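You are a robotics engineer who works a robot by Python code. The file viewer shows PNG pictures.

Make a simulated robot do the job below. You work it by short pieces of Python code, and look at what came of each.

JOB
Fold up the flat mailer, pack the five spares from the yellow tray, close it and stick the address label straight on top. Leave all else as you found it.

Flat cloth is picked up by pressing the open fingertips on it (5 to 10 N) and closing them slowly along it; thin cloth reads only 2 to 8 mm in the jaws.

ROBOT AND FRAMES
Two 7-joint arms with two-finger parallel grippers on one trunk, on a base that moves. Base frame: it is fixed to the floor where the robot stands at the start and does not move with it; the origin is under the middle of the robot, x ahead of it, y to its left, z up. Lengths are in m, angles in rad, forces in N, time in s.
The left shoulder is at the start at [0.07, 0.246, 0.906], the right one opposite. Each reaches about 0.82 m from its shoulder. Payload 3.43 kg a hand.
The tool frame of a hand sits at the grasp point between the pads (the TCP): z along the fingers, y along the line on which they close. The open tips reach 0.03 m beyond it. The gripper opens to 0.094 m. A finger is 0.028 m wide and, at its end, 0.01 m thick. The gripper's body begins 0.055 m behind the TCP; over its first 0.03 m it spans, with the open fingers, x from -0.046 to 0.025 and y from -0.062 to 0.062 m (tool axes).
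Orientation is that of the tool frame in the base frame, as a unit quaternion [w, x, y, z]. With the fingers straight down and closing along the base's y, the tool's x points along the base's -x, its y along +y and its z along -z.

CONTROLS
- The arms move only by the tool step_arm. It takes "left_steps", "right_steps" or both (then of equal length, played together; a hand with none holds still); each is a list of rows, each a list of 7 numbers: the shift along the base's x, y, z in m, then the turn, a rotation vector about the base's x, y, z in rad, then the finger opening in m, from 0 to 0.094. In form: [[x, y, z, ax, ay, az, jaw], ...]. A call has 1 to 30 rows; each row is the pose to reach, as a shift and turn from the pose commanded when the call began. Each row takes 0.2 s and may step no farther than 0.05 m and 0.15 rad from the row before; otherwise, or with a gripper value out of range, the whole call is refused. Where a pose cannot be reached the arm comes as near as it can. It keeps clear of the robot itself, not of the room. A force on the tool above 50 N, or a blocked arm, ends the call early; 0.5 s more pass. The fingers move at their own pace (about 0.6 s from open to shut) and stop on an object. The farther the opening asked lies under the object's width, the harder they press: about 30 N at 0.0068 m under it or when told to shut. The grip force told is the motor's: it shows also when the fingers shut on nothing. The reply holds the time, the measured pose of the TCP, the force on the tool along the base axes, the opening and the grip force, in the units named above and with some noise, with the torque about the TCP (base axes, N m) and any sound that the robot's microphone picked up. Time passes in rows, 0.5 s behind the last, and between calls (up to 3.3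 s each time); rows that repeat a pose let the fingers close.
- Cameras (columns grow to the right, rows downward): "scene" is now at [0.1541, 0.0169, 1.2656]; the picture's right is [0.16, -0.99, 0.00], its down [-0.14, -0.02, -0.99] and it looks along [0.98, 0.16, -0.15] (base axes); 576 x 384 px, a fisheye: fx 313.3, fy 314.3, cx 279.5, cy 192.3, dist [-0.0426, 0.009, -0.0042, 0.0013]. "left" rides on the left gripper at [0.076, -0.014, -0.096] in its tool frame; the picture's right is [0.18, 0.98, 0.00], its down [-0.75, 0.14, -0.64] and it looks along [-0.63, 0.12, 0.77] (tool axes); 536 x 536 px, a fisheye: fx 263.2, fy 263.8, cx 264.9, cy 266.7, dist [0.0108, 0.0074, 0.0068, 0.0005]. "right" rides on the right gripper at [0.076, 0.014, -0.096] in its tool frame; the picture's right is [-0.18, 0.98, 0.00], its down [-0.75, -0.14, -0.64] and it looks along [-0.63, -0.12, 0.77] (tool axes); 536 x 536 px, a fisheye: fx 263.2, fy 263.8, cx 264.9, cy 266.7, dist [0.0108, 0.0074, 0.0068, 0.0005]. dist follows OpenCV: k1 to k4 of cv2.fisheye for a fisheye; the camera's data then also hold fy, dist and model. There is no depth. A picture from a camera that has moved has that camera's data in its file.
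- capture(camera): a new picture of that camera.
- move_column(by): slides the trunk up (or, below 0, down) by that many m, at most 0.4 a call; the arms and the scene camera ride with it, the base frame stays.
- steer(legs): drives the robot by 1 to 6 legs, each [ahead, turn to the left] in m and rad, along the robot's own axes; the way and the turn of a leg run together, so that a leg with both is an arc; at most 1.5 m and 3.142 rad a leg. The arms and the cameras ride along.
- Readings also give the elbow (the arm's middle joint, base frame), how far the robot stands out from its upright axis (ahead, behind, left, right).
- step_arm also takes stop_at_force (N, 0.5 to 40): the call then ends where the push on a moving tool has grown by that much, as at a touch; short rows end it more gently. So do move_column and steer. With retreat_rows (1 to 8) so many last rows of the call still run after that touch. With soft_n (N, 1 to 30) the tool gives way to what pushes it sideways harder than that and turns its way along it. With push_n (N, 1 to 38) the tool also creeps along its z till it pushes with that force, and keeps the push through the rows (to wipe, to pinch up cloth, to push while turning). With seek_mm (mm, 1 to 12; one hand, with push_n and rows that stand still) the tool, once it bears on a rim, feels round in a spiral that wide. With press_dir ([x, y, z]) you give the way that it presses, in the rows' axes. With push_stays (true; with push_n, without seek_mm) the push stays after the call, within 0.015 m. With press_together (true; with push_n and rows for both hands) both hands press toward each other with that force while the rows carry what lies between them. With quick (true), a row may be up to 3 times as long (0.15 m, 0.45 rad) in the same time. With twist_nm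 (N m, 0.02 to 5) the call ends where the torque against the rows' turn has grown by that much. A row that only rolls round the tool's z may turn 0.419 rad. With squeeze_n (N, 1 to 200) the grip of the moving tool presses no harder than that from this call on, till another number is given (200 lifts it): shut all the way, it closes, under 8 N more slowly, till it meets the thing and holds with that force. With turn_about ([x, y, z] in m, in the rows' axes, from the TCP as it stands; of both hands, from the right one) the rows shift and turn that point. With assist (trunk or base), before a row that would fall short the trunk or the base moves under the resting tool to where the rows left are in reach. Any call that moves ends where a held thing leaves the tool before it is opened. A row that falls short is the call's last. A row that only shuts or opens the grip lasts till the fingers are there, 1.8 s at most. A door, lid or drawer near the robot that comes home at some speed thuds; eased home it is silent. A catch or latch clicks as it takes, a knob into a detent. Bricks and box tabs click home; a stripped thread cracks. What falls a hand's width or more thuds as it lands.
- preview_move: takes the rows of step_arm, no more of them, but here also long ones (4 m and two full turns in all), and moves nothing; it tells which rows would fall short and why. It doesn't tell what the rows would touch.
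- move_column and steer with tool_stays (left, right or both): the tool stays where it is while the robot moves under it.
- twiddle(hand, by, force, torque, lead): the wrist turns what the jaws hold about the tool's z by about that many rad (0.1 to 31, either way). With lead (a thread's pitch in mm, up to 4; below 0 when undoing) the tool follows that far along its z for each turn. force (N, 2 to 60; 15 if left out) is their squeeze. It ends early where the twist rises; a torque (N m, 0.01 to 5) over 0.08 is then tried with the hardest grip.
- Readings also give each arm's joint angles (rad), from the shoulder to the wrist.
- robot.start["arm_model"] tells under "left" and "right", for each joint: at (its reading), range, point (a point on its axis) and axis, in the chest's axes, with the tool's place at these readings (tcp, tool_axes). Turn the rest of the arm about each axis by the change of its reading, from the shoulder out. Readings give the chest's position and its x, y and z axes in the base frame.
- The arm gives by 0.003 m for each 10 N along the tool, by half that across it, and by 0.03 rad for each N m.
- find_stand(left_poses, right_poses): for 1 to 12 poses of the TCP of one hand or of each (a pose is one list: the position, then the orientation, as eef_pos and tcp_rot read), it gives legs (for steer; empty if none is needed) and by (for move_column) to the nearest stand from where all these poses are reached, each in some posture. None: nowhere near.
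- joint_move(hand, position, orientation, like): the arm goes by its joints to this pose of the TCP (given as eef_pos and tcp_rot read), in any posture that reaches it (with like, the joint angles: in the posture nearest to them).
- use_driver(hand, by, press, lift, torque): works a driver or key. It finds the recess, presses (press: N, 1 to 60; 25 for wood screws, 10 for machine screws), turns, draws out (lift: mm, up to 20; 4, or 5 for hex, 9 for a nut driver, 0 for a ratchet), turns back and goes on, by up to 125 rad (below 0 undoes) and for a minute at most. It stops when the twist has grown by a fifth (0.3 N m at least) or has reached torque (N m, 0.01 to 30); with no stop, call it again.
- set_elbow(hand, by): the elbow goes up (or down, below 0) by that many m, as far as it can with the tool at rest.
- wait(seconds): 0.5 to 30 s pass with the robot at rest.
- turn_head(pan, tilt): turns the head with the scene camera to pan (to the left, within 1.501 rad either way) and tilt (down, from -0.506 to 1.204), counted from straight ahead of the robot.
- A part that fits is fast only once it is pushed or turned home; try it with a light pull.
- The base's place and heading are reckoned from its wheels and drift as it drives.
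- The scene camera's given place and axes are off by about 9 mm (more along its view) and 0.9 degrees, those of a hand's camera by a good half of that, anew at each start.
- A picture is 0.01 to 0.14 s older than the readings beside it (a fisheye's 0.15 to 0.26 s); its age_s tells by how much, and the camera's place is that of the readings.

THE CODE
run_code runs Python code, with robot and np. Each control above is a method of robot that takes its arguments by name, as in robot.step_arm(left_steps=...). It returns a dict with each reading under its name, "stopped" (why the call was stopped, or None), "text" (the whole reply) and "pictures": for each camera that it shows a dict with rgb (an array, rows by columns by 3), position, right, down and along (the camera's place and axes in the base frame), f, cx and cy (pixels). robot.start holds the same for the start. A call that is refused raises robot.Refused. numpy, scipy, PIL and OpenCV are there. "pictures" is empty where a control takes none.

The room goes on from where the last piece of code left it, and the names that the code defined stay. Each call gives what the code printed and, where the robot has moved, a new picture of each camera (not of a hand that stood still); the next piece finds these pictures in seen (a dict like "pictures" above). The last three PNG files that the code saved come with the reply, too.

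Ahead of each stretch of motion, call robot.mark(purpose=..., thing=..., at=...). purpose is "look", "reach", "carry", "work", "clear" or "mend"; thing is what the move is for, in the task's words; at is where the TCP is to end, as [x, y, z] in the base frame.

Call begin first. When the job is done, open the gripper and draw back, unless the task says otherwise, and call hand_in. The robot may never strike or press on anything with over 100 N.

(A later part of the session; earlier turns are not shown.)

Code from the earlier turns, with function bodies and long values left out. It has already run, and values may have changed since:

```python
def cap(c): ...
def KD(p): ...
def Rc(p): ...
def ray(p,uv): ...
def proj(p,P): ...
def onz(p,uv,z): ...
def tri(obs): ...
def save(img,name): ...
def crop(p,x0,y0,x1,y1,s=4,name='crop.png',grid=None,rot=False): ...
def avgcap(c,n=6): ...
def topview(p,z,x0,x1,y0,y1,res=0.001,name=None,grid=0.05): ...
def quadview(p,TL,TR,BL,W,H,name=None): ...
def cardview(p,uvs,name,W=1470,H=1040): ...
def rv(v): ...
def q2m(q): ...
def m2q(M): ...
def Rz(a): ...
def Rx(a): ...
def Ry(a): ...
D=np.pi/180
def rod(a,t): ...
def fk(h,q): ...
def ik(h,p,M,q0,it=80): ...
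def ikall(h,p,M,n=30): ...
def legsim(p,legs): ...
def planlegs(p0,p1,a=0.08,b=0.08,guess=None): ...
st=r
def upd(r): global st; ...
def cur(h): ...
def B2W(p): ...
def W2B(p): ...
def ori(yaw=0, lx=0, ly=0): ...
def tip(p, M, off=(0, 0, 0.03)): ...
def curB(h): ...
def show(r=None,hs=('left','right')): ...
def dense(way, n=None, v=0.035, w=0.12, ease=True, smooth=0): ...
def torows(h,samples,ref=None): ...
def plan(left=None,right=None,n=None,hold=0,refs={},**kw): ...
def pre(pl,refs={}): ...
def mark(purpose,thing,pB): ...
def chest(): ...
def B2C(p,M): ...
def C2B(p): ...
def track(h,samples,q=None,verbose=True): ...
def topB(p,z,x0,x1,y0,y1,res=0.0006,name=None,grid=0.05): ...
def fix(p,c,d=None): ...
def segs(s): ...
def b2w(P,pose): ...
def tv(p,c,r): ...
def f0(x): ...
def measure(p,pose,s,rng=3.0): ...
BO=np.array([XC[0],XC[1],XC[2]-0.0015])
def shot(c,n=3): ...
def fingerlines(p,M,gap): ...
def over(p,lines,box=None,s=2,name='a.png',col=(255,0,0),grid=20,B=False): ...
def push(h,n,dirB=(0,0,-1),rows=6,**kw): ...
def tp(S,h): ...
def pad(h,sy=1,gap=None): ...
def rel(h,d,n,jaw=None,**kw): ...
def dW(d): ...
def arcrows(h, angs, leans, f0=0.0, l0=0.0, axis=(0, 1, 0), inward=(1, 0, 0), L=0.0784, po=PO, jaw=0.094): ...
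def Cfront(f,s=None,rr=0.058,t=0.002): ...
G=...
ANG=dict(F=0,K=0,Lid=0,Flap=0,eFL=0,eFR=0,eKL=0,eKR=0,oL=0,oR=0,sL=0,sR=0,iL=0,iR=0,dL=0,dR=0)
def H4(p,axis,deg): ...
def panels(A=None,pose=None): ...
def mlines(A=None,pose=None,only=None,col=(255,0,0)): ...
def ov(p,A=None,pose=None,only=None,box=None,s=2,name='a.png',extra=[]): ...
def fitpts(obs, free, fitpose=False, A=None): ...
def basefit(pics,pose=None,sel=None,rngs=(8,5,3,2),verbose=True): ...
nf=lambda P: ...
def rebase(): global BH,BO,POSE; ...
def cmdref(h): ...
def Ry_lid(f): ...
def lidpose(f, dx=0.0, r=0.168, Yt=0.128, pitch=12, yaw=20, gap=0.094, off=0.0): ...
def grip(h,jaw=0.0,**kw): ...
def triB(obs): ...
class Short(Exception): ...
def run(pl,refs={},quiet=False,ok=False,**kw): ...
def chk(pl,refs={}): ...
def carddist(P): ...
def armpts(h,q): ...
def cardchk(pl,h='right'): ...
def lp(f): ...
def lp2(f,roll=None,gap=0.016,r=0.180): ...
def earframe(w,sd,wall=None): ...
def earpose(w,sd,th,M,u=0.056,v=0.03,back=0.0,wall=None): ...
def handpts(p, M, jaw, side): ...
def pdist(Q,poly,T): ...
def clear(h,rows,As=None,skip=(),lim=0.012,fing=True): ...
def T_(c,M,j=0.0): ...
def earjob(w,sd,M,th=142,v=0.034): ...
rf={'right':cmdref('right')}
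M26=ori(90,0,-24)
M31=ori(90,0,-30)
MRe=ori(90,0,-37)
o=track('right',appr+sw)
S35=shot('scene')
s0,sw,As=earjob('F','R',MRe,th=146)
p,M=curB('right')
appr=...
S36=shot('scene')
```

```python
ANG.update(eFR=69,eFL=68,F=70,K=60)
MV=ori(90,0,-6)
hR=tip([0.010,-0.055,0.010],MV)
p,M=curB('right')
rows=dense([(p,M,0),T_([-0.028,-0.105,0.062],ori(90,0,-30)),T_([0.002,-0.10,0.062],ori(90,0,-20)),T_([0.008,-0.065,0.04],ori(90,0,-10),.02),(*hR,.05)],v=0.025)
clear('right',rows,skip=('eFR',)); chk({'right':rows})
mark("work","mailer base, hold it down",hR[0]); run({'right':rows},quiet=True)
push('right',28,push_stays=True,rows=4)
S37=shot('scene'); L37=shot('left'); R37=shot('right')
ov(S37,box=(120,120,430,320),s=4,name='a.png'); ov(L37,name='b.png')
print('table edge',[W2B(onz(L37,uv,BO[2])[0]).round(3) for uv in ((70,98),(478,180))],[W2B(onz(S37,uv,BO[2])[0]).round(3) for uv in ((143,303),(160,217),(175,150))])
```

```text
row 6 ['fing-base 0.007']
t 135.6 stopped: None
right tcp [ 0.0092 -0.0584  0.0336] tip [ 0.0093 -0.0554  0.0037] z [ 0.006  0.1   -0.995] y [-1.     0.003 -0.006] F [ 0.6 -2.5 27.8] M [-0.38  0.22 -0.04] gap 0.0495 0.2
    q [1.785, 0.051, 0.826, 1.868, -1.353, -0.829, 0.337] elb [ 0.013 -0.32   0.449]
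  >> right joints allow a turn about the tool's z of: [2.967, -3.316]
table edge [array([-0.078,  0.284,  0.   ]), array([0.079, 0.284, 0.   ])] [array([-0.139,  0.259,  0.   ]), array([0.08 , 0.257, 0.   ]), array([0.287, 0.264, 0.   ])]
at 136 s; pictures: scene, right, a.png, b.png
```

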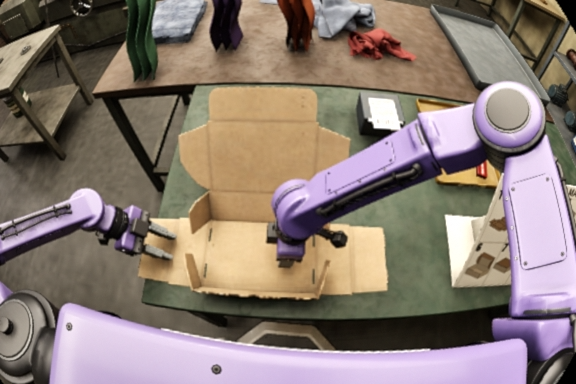

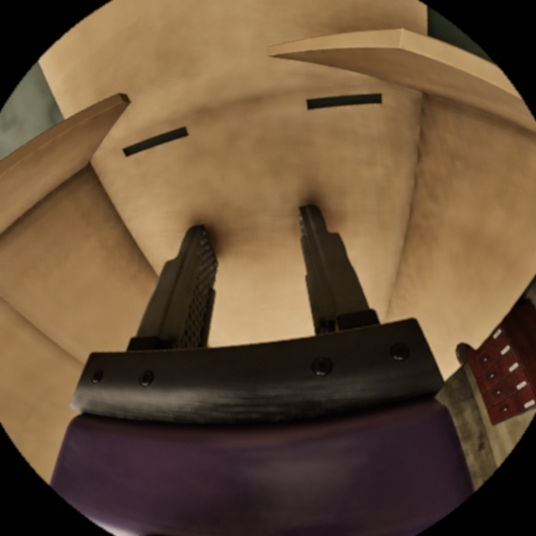

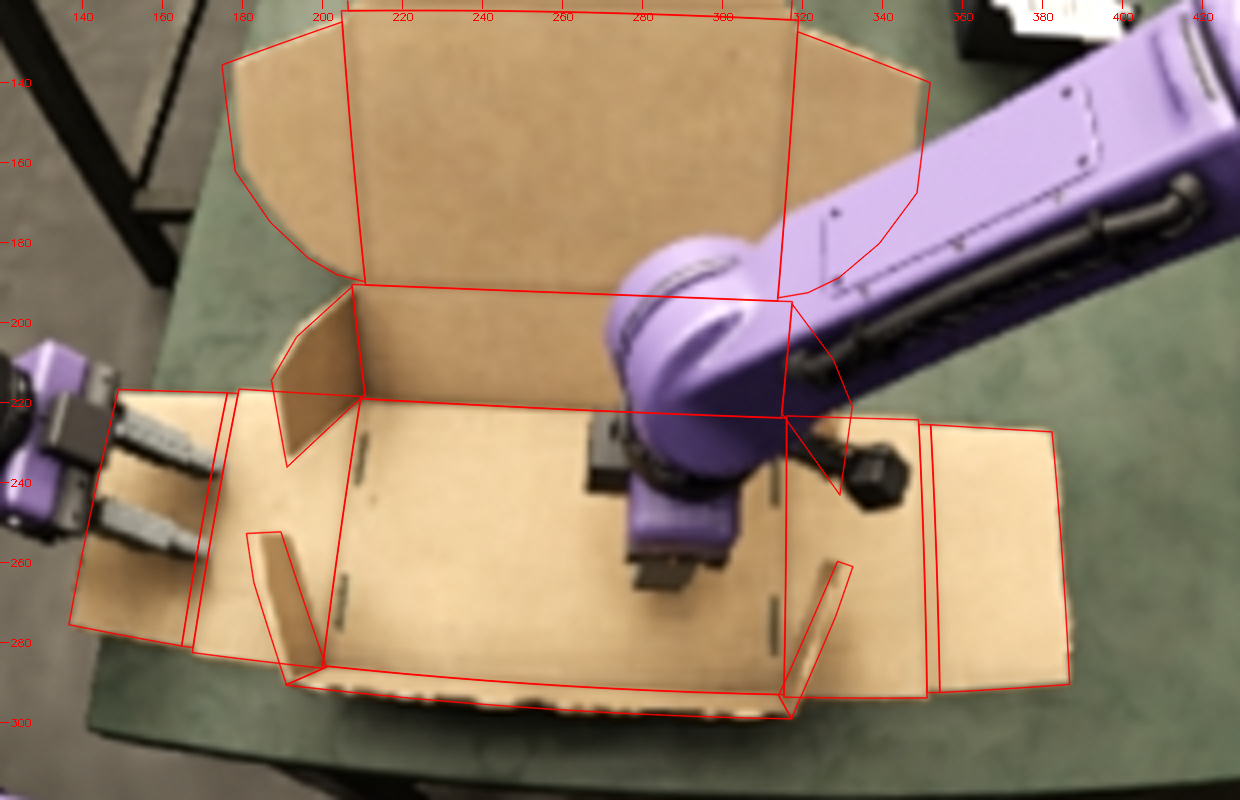

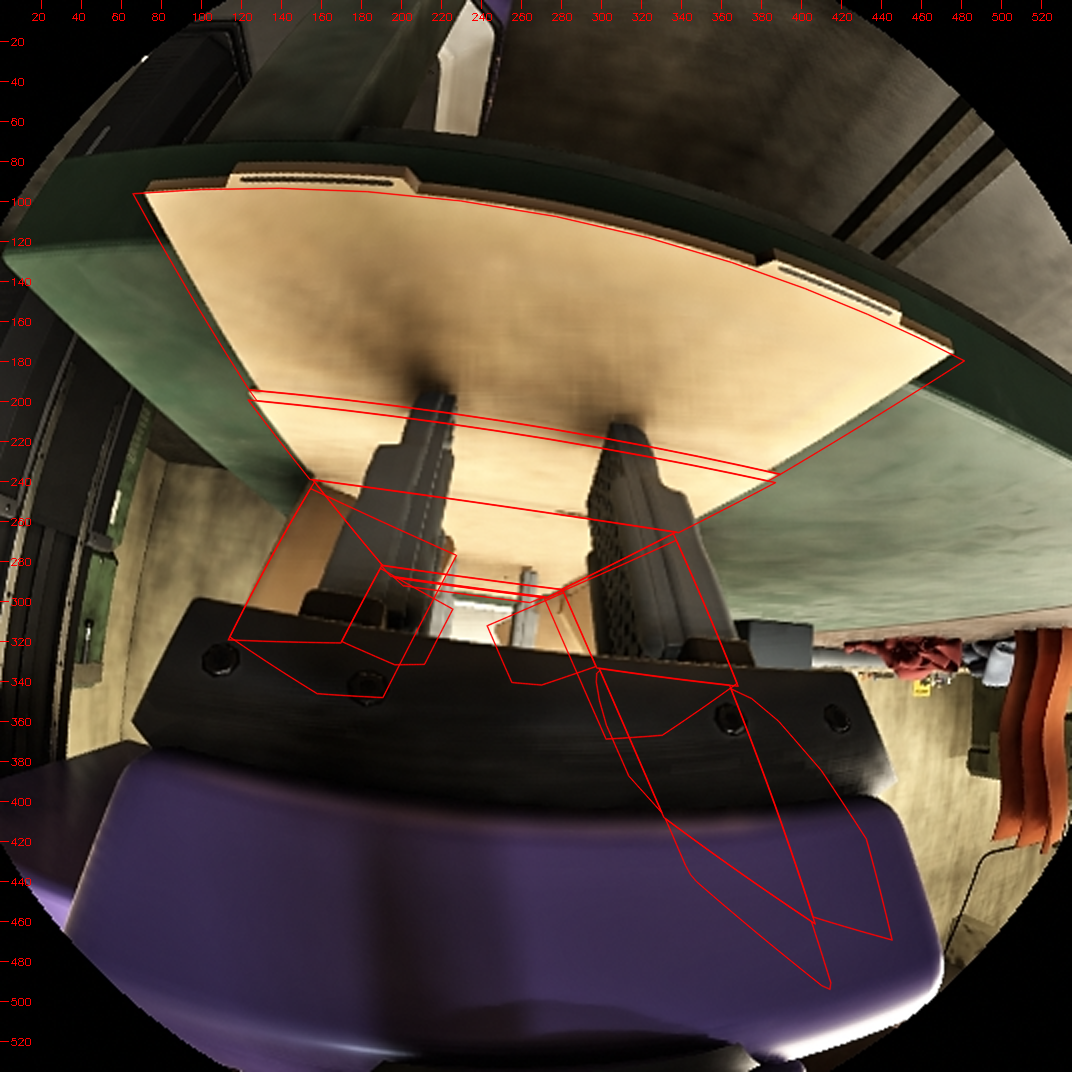

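```python
def side(sd): return 1 if sd=='L' else -1
def rodpose(sd,C,lean,jaw=0.0,corner='back',X=0.0):
    # inner finger's tip corner (back or pad side) at C=(|Y|,z)
    s=side(sd); M=ori(0,0,s*lean); off=np.array([0,-s*(jaw/2+(0.010 if corner=='back' else 0.0)),0.03])
    return np.array([X,s*C[0],C[1]])-M@off,M,jaw
def raiseC(a,lean,s=0.020,R_=0.160):
    E=np.array([G.b+R_*np.cos(a*D),0.0+R_*np.sin(a*D)]); return E-s*np.array([np.sin(lean*D),np.cos(lean*D)])
def faceC(a,r=0.138): return np.array([G.b+r*np.cos(a*D)+0.002*np.sin(a*D),0.002+r*np.sin(a*D)-0.002*np.cos(a*D)])
rf={'left':cmdref('left')}; p,M=curB('left')
c0=raiseC(0,55)+[0.001,-0.005]
appr=dense([(*rf['left'],.04),(p+[0,0.002,0.014],M,.035),T_([0,0.27,0.04],ori(-50,0,44),.015),rodpose('L',(0.302,0.012),52),rodpose('L',(0.300,-0.016),55),rodpose('L',c0,55)],v=0.03,w=0.14)
sw=[rodpose('L',raiseC(a,55),55) for a in (0,4,10,17,25,33)]+[rodpose('L',faceC(a),l,j) for a,l,j in ((42,52,0),(51,49,.01),(60,46,.025),(69,43,.04),(77,40,.055),(84,38,.07),(88,36,.075))]
clear('left',appr); chk({'left':appr+sw},rf); _=track('left',appr+sw)
mark("reach","left side panel",appr[-1][0]); run({'left':appr},refs=rf)
L38=shot('left'); ov(L38,name='a.png',only=['iL','oL'])
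```

```text
row 0 ['fing-sL 0.007', 'fing-iL 0.005']
row 11 ['fing-table 0.001']
row 12 ['body-table 0.010', 'fing-table -0.002']
row 13 ['body-table -0.012', 'fing-table -0.020']
row 14 ['body-table -0.026', 'fing-table -0.033']
row 15 ['fing-iL 0.006', 'body-table -0.027', 'fing-table -0.033']
left 0 [ 1.33  1.61  1.1   2.05 -0.85 -0.86 -1.34] err 0.0001 elb [-0.23  0.47  0.39]
left 5 [ 1.34  1.71  1.14  1.91 -0.54 -1.09 -0.95] err 0.0000 elb [-0.26  0.47  0.4 ]
left 10 [ 1.28  1.63  1.09  1.69 -0.26 -1.2  -0.54] err 0.0000 elb [-0.24  0.47  0.39]
left 15 [ 1.18  1.46  1.01  1.54  0.01 -1.17 -0.49] err 0.0000 elb [-0.2   0.46  0.37]
left 20 [ 1.3   1.67  1.1   1.79 -0.2  -1.21 -0.21] err 0.0000 elb [-0.25  0.47  0.4 ]
left 25 [ 1.33  1.79  1.33  2.19 -0.68 -1.1   0.35] err 0.0000 elb [-0.28  0.47  0.41]
left 28 [ 1.31  1.74  1.4   2.3  -0.91 -1.07  0.63] err 0.0000 elb [-0.27  0.47  0.41]
t 139.9 stopped: None
left tcp [-0.0026  0.3015 -0.0086] tip [-0.0027  0.2769 -0.0258] z [-0.001 -0.82  -0.572] y [ 0.     0.572 -0.82 ] F [ 0.2 -0.1 -0.5] M [ 0.02 -0.01  0.01] gap 0.0 23.4
    q [1.222, 1.461, 0.958, 1.546, 0.026, -1.171, -0.51] elb [-0.193  0.461  0.373]
  >> left joints allow a turn about the tool's z of: [2.443, -4.014]
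at 140 s; pictures: scene, left, a.png
```

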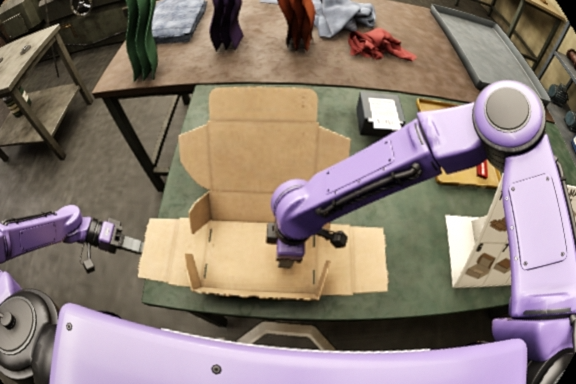

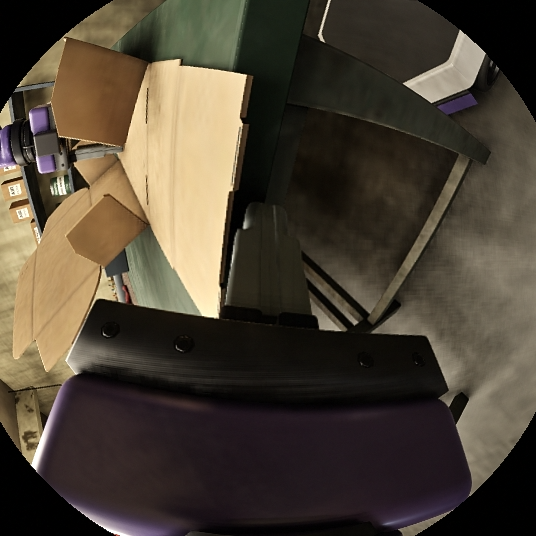

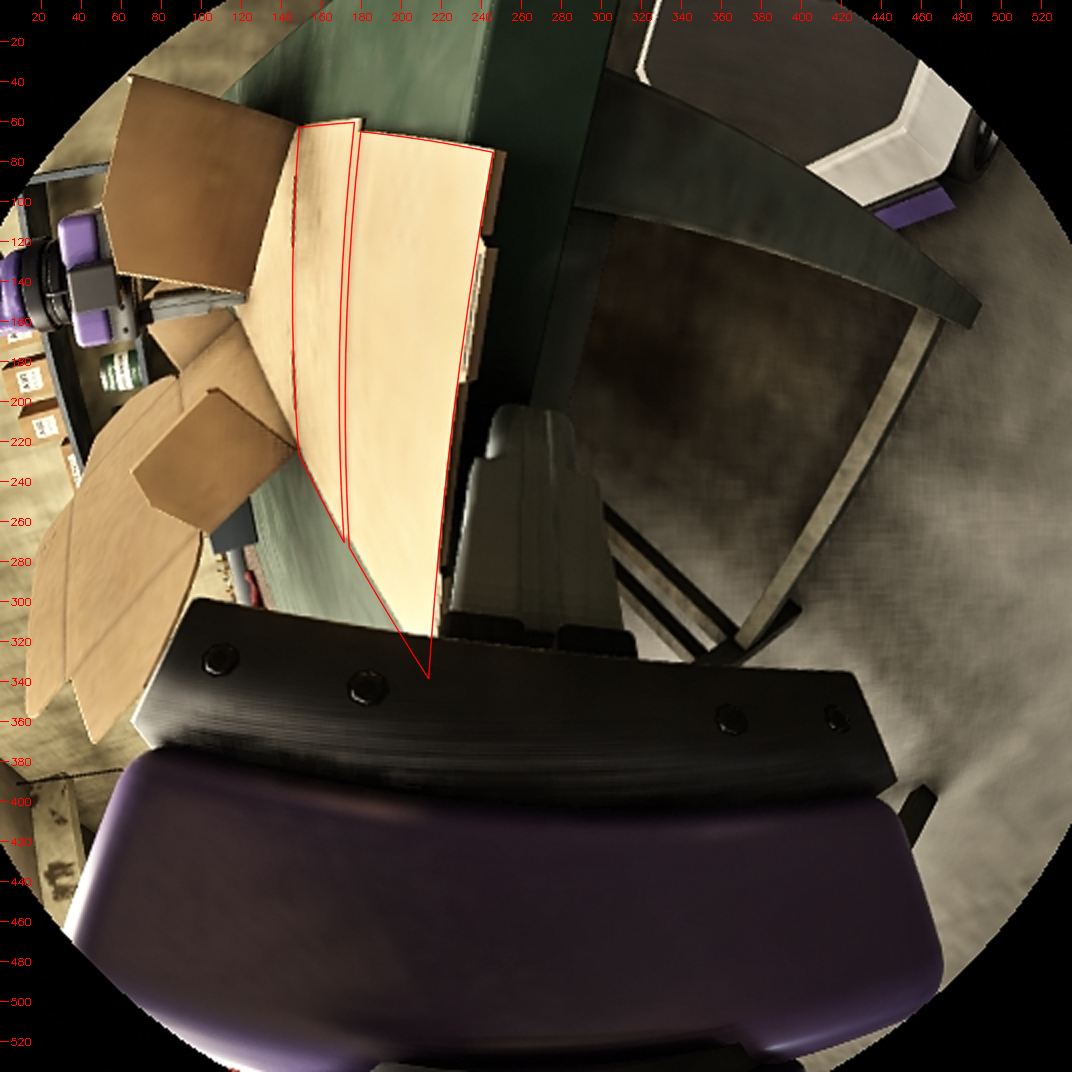

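```python
mark("work","left side wall",sw[-1][0]); run({'left':sw})
S39=shot('scene'); L39=shot('left'); R39=shot('right')
A=dict(oL=84,sL=6,iL=6,eFL=85,eKL=85)
ov(S39,A,box=(100,120,400,320),s=4,name='a.png'); ov(L39,A,name='b.png')
```

```text
t 143.0 stopped: None
left tcp [0.0005 0.1905 0.1358] tip [0.0005 0.1728 0.1115] z [ 0.001 -0.588 -0.809] y [-0.003  0.809 -0.588] F [1.4 1.3 0.1] M [0.03 0.04 0.04] gap 0.0754 0.0
    q [1.375, 1.745, 1.323, 2.3, -0.925, -1.073, 0.623] elb [-0.262  0.469  0.41 ]
  >> left joints allow a turn about the tool's z of: [3.665, -2.443]
at 143 s; pictures: scene, left, a.png, b.png
```

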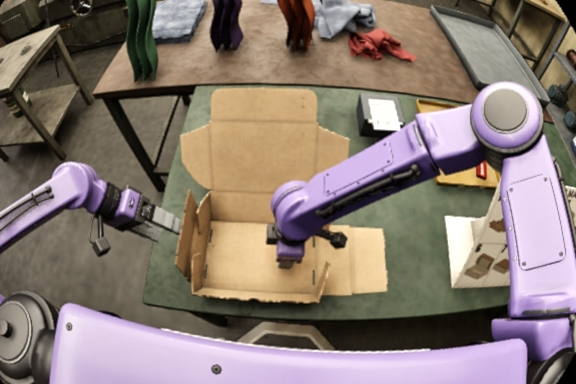

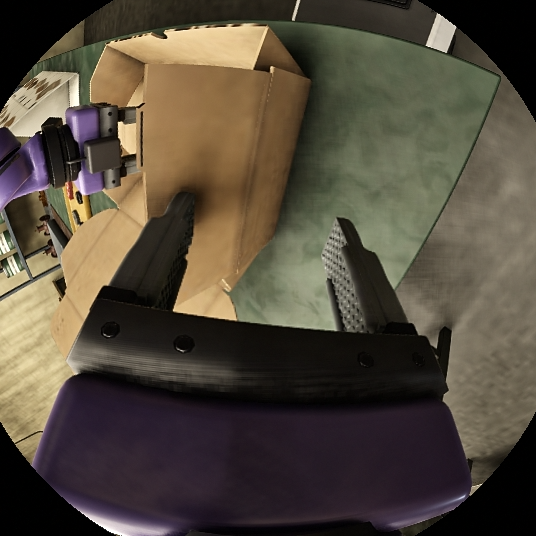

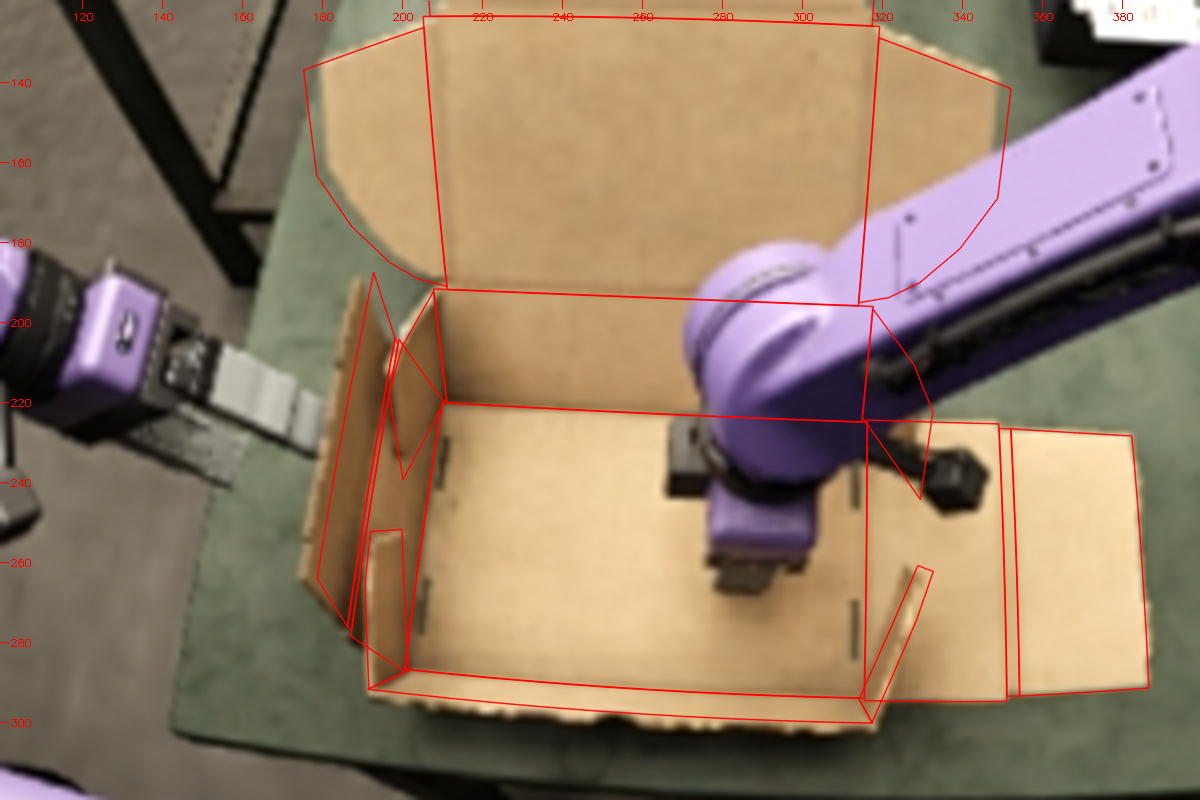

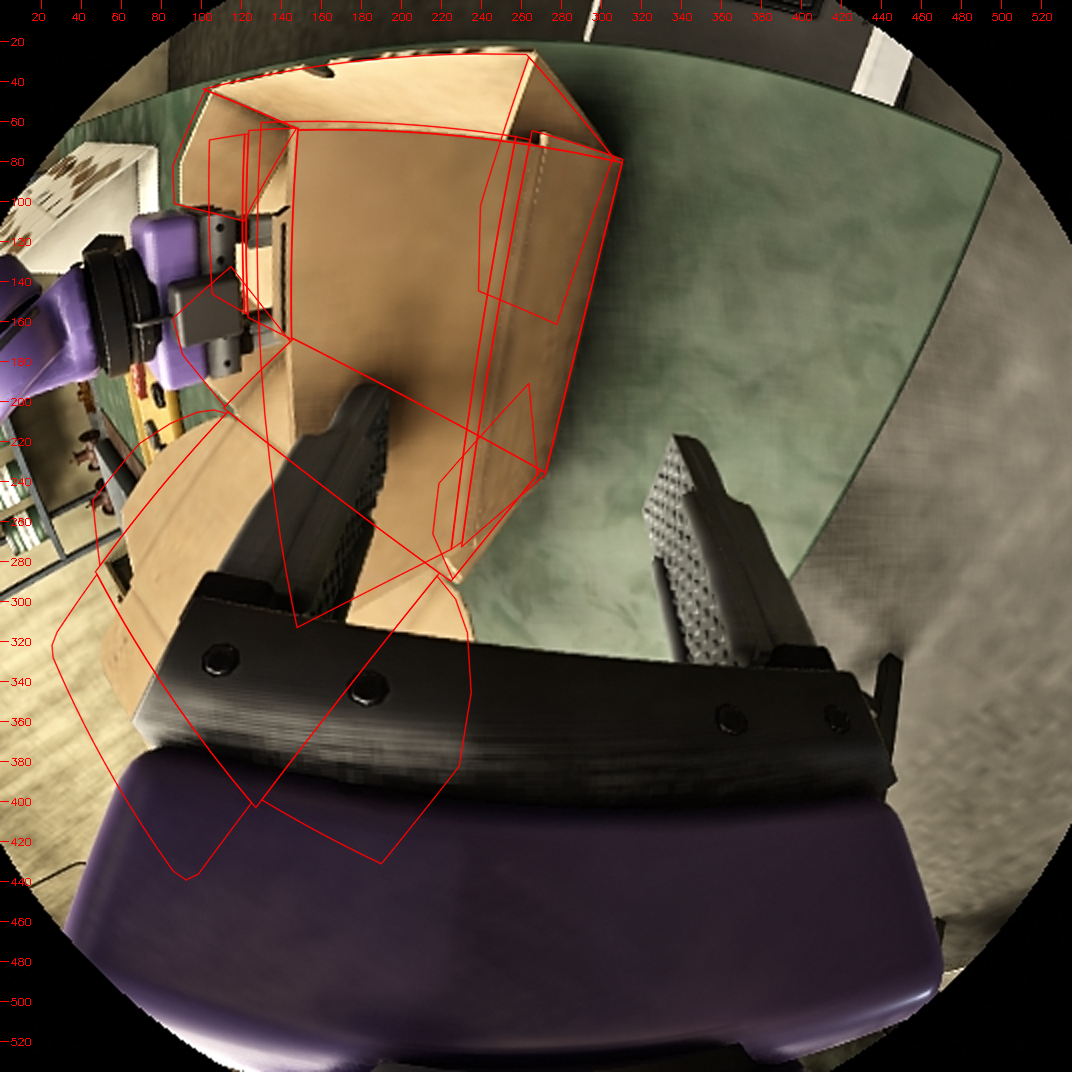

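```python
def overC(b,rho=0.055,O=(0.124,0.084)): return np.array(O)+rho*np.array([-np.sin(b*D),np.cos(b*D)])+0.002*np.array([np.cos(b*D),np.sin(b*D)])
rows=[rodpose('L',overC(b),l,j) for b,l,j in ((2,36,.078),(10,35,.08),(19,34,.082),(28,33,.085),(37,32,.085),(45,31,.085),(51,30,.085),(53,30,.085),(53,30,.085))]
chk({'left':rows})
mark("work","left inner wall",rows[-1][0]); run({'left':rows})
S40=shot('scene'); L40=shot('left'); R40=shot('right')
ANG.update(oL=92,sL=30,iL=22,eFL=100,eKL=100,F=66,K=55)
ov(S40,box=(100,120,400,320),s=4,name='a.png'); ov(L40,name='b.png'); ov(R40,name='c.png',only=['eFR','eKR','F','K'])
```

```text
t 145.0 stopped: None
left tcp [-0.0012  0.1419  0.1191] tip [-0.0013  0.1267  0.0932] z [-0.001 -0.507 -0.862] y [ 0.006  0.862 -0.507] F [0.5 0.5 4.5] M [-0.21  0.01  0.06] gap 0.0854 0.6
    q [1.36, 1.58, 1.306, 2.367, -1.222, -1.005, 0.939] elb [-0.216  0.465  0.399]
  >> left joints allow a turn about the tool's z of: [3.84, -1.92]
at 145 s; pictures: scene, left, a.png, b.png, c.png
```

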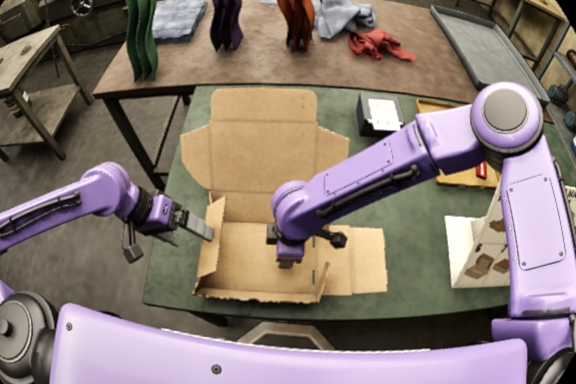

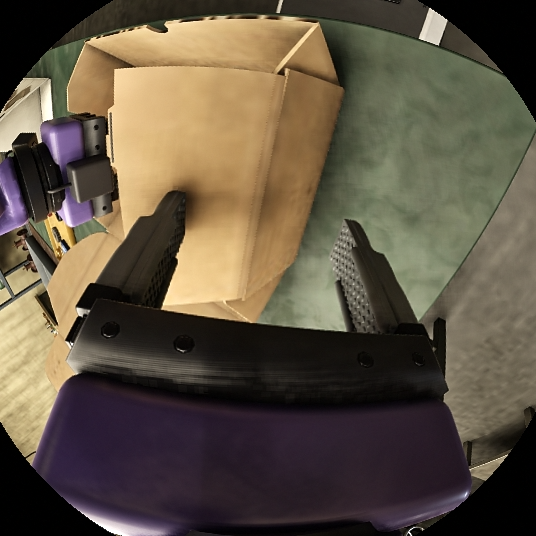

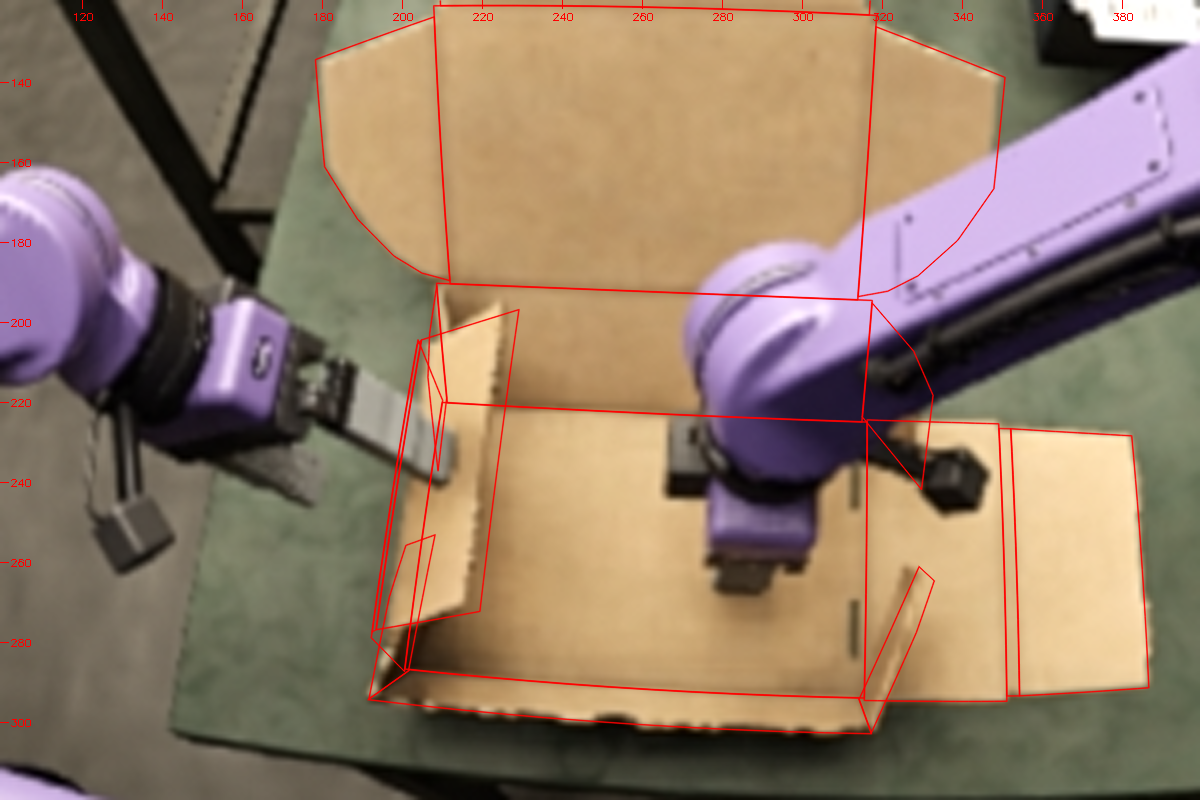

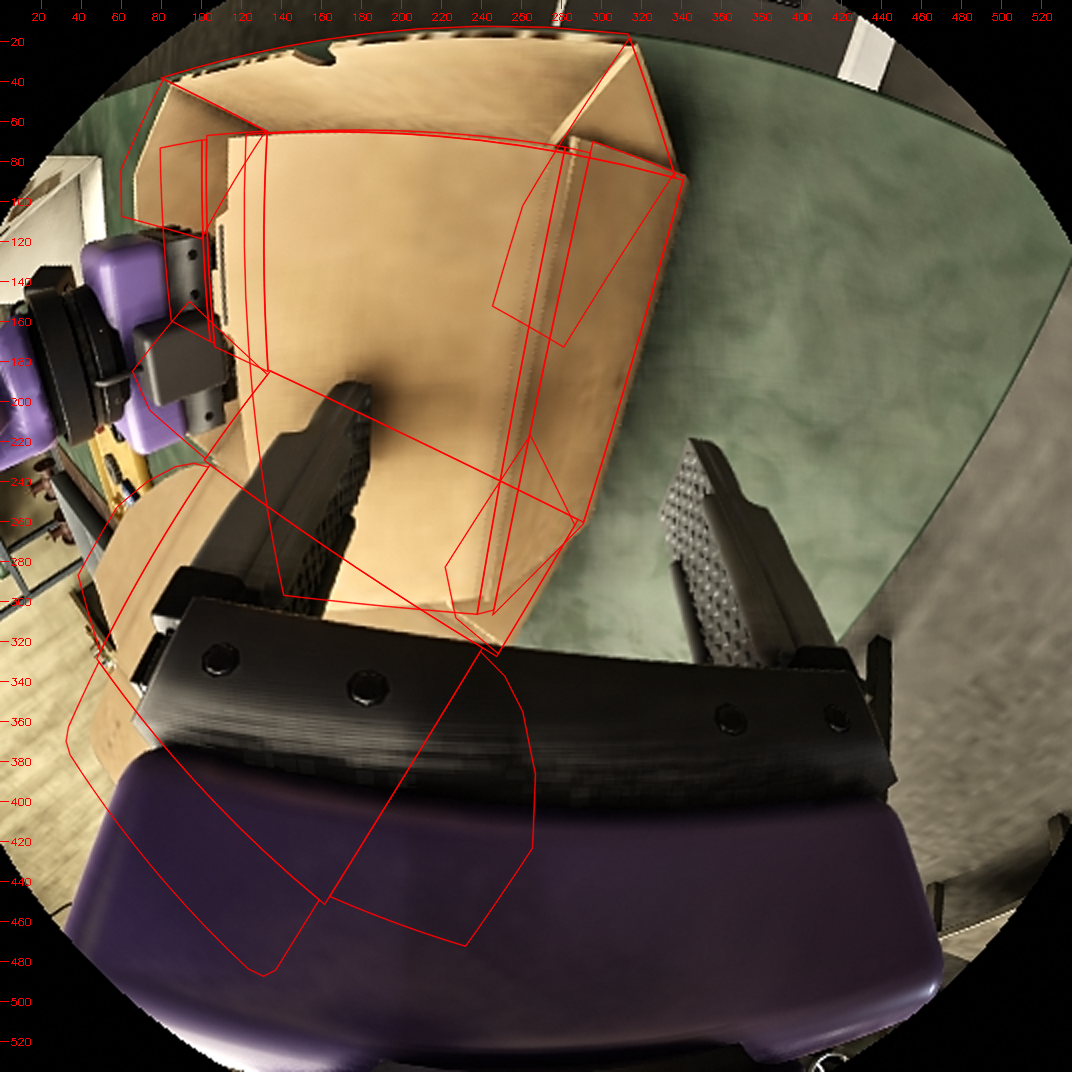

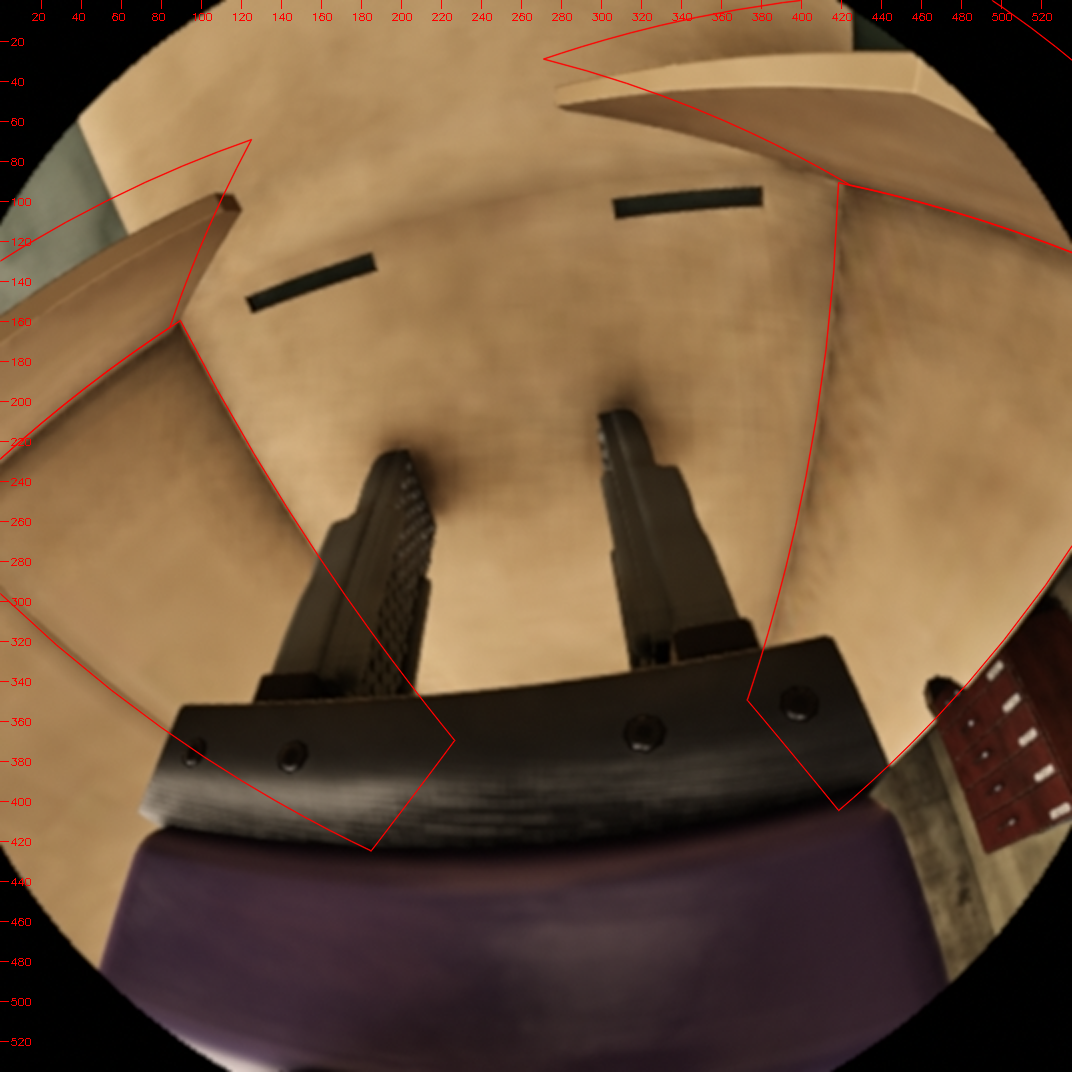

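```python
x=fitpts([(R40,'eKR',1,(117,100)),(R40,'eFR',1,(278,48)),(R40,'eFR',2,(457,38))],['K','eKR','F','eFR'],A=dict(K=55,eKR=75,F=66,eFR=75))
ANG.update(K=x[0],eKR=x[1],F=x[2],eFR=x[3])
Pn=panels()
print(Pn['eKR'][0]); print(Pn['eFR'][0])
ov(S40,box=(260,160,380,320),s=7,name='a.png',only=['eFR','eKR','F','K'])
```

```text
{'K': np.float64(50.1), 'eKR': np.float64(74.5), 'F': np.float64(67.5), 'eFR': np.float64(73.6)} [] res [  0.    0.  -12.2   2.1   2.1  -1. ]
[[ 0.0838 -0.1228  0.0046]
 [ 0.0258 -0.1438  0.0531]
 [ 0.063  -0.1438  0.0976]
 [ 0.0897 -0.137   0.0916]
 [ 0.1309 -0.1228  0.061 ]]
[[-0.0829 -0.1228  0.0051]
 [-0.0133 -0.1449  0.034 ]
 [-0.0356 -0.1449  0.0876]
 [-0.0628 -0.1378  0.0898]
 [-0.1111 -0.1228  0.073 ]]
at 145 s; pictures: a.png
```

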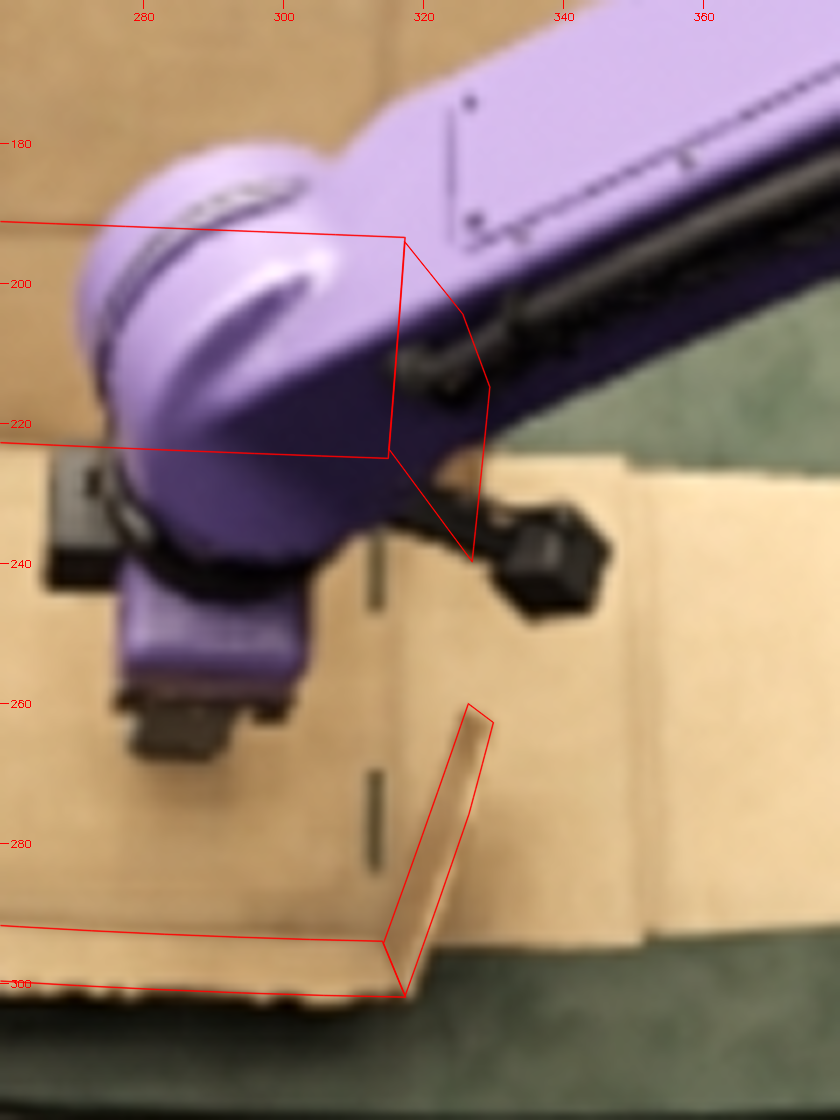

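```python
ANG.update(K=53)
def peak(w,ang,u=0.055,v=0.073,sd='R'):
    o,wv,n,y=earframe(w,sd,ang); t=ANG['e'+w+sd]*D
    return o+v*wv+u*(np.cos(t)*y+np.sin(t)*n)
def twopt(far,near=None,tilt=4,Y=-0.139):
    if near is None: gap=0.094; t=tilt*D; c=far-0.052*np.array([np.cos(t),0,-np.sin(t)])
    else:
        d=far-near; gap=min(0.094,np.hypot(d[0],d[2])-0.010); t=np.arctan2(-d[2],d[0]); c=(far+near)/2
    M=ori(90,t/D,0); return (*tip([c[0],Y,c[2]],M),gap)
rf={'right':cmdref('right')}; p,M=curB('right')
t0=twopt(peak('K',53)+[0,0,0.012])
rows=dense([(*rf['right'],.05),(p+[0,0,0.03],M,.055),T_([0.015,-0.075,0.105],ori(90,2,-3),.08),(t0[0]+[0,0.01,0.008],t0[1],.094),t0],v=0.035)
clear('right',rows); chk({'right':rows},rf); cardchk({'right':rows})
mark("reach","right ears, to stand the walls upright",t0[0]); run({'right':rows},refs=rf); show(hs=('left',))
R41=shot('right'); S41=shot('scene'); L41=shot('left')
ov(R41,name='a.png',only=['eFR','eKR','F','K','base'])
```

```text
row 0 ['fing-base 0.007']
card clearance from arm axis 0.248 max ik err 0.0001
t 147.5 stopped: None
right tcp [ 0.0317 -0.1403  0.1359] tip [ 0.0296 -0.1399  0.106 ] z [-0.071  0.013 -0.997] y [-0.998  0.002  0.071] F [-0.   0.2 -0.6] M [0.02 0.   0.  ] gap 0.0936 0.1
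    q [2.035, 0.368, 0.883, 2.051, -0.977, -1.107, 0.094] elb [-0.027 -0.41   0.519]
  >> right joints allow a turn about the tool's z of: [3.665, -3.316]
t 147.5 stopped: None
left tcp [0.001  0.1431 0.1182] tip [0.0009 0.1279 0.0923] z [-0.003 -0.508 -0.862] y [ 0.006  0.862 -0.508] F [-0.1  0.7  3.2] M [-0.25 -0.   -0.03] gap 0.0854 0.2
    q [1.363, 1.583, 1.311, 2.372, -1.215, -1.016, 0.942] elb [-0.218  0.465  0.397]
  >> right joints allow a turn about the tool's z of: [3.665, -3.316]
at 147 s; pictures: scene, right, a.png
```

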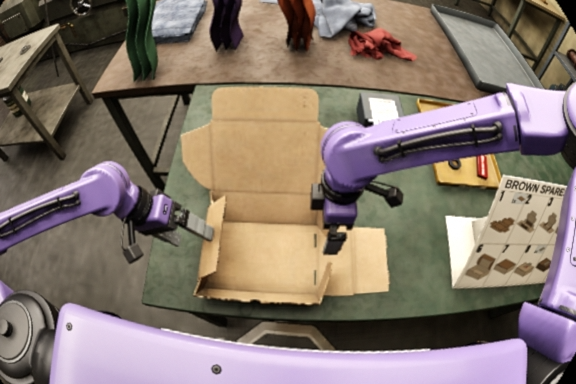

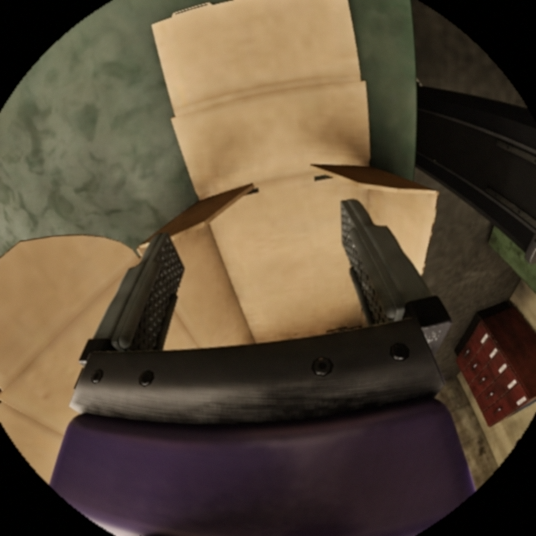

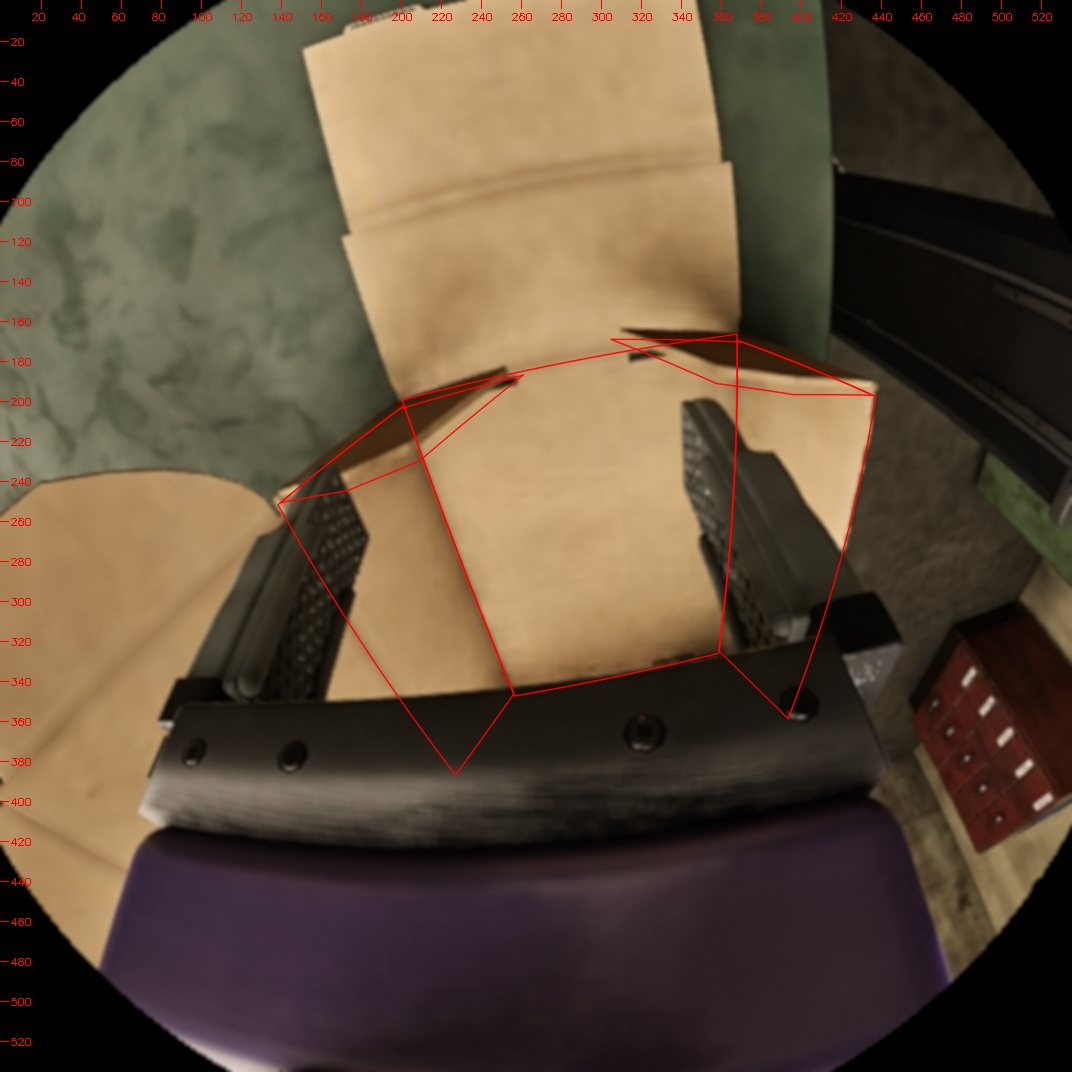

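```python
YE=-0.143
k0=twopt(peak('K',53)+[0,0,0.002],Y=YE)
mark("work","right ears, to stand the walls upright",twopt(peak('K',78),Y=YE)[0])
run({'right':dense([(*curB('right'),.094),(k0[0]-[0,0,0.008],k0[1],.094)],n=6,ease=False)},stop_at_force=2.5); print(pad('right',-1))
dz=curB('right')[0][2]-twopt(peak('K',53))[0][2]; print('dz',dz)
rows=[twopt(peak('K',k)+[0,0,dz],Y=YE) for k in (53,53,55,58,62,66,70,74,77,78)]
run({'right':rows},push_n=7,press_dir=[0,0,-1]); print(pad('right',-1)); show(hs=('left',))
R42=shot('right'); S42=shot('scene'); L42=shot('left')
ov(R42,dict(K=78),name='a.png',only=['eFR','eKR','F','K','base']); ov(S42,dict(K=78),box=(100,80,400,320),s=4,name='b.png')
```

```text
t 149.5 stopped: stopped in row 6 (right hand): the force on the tool changed by as much as was asked; the commanded pose now lies on the row's line, as far along as the tool got
right tcp [ 0.0355 -0.1435  0.1219] tip [ 0.0334 -0.1435  0.092 ] z [-0.07   0.001 -0.998] y [-0.998 -0.004  0.07 ] F [ 0.6 -0.8  0.7] M [-0.   -0.04 -0.01] gap 0.0937 0.0
    q [2.009, 0.349, 0.862, 2.032, -1.009, -1.087, 0.086] elb [-0.021 -0.405  0.51 ]
  >> right joints allow a turn about the tool's z of: [3.491, -3.316] | stopped in row 6 (right hand): the force on the tool changed by as much as was asked; the commanded pose now lies on the row's line, as far along as the tool got
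[ 0.0802 -0.1433  0.0887]
dz -0.003872068916120061
t 151.9 stopped: None
right tcp [-0.0049 -0.1417  0.1148] tip [-0.0067 -0.1417  0.0848] z [-0.058  0.002 -0.998] y [-0.998  0.004  0.058] F [0.8 0.  5. ] M [ 0.02 -0.34 -0.02] gap 0.0938 0.3
    q [2.051, 0.321, 0.824, 2.161, -1.11, -0.998, 0.218] elb [-0.023 -0.396  0.523]
  >> right joints allow a turn about the tool's z of: [3.491, -3.491]
[ 0.0402 -0.1418  0.0821]
t 151.9 stopped: None
left tcp [-0.0005  0.1432  0.1178] tip [-0.0006  0.1279  0.092 ] z [-0.003 -0.509 -0.861] y [ 0.006  0.861 -0.509] F [-0.8  2.6  2.2] M [-0.09  0.01  0.02] gap 0.0846 0.0
    q [1.365, 1.587, 1.311, 2.372, -1.21, -1.014, 0.934] elb [-0.214  0.47   0.396]
  >> right joints allow a turn about the tool's z of: [3.491, -3.491]
at 152 s; pictures: scene, right, a.png, b.png
```

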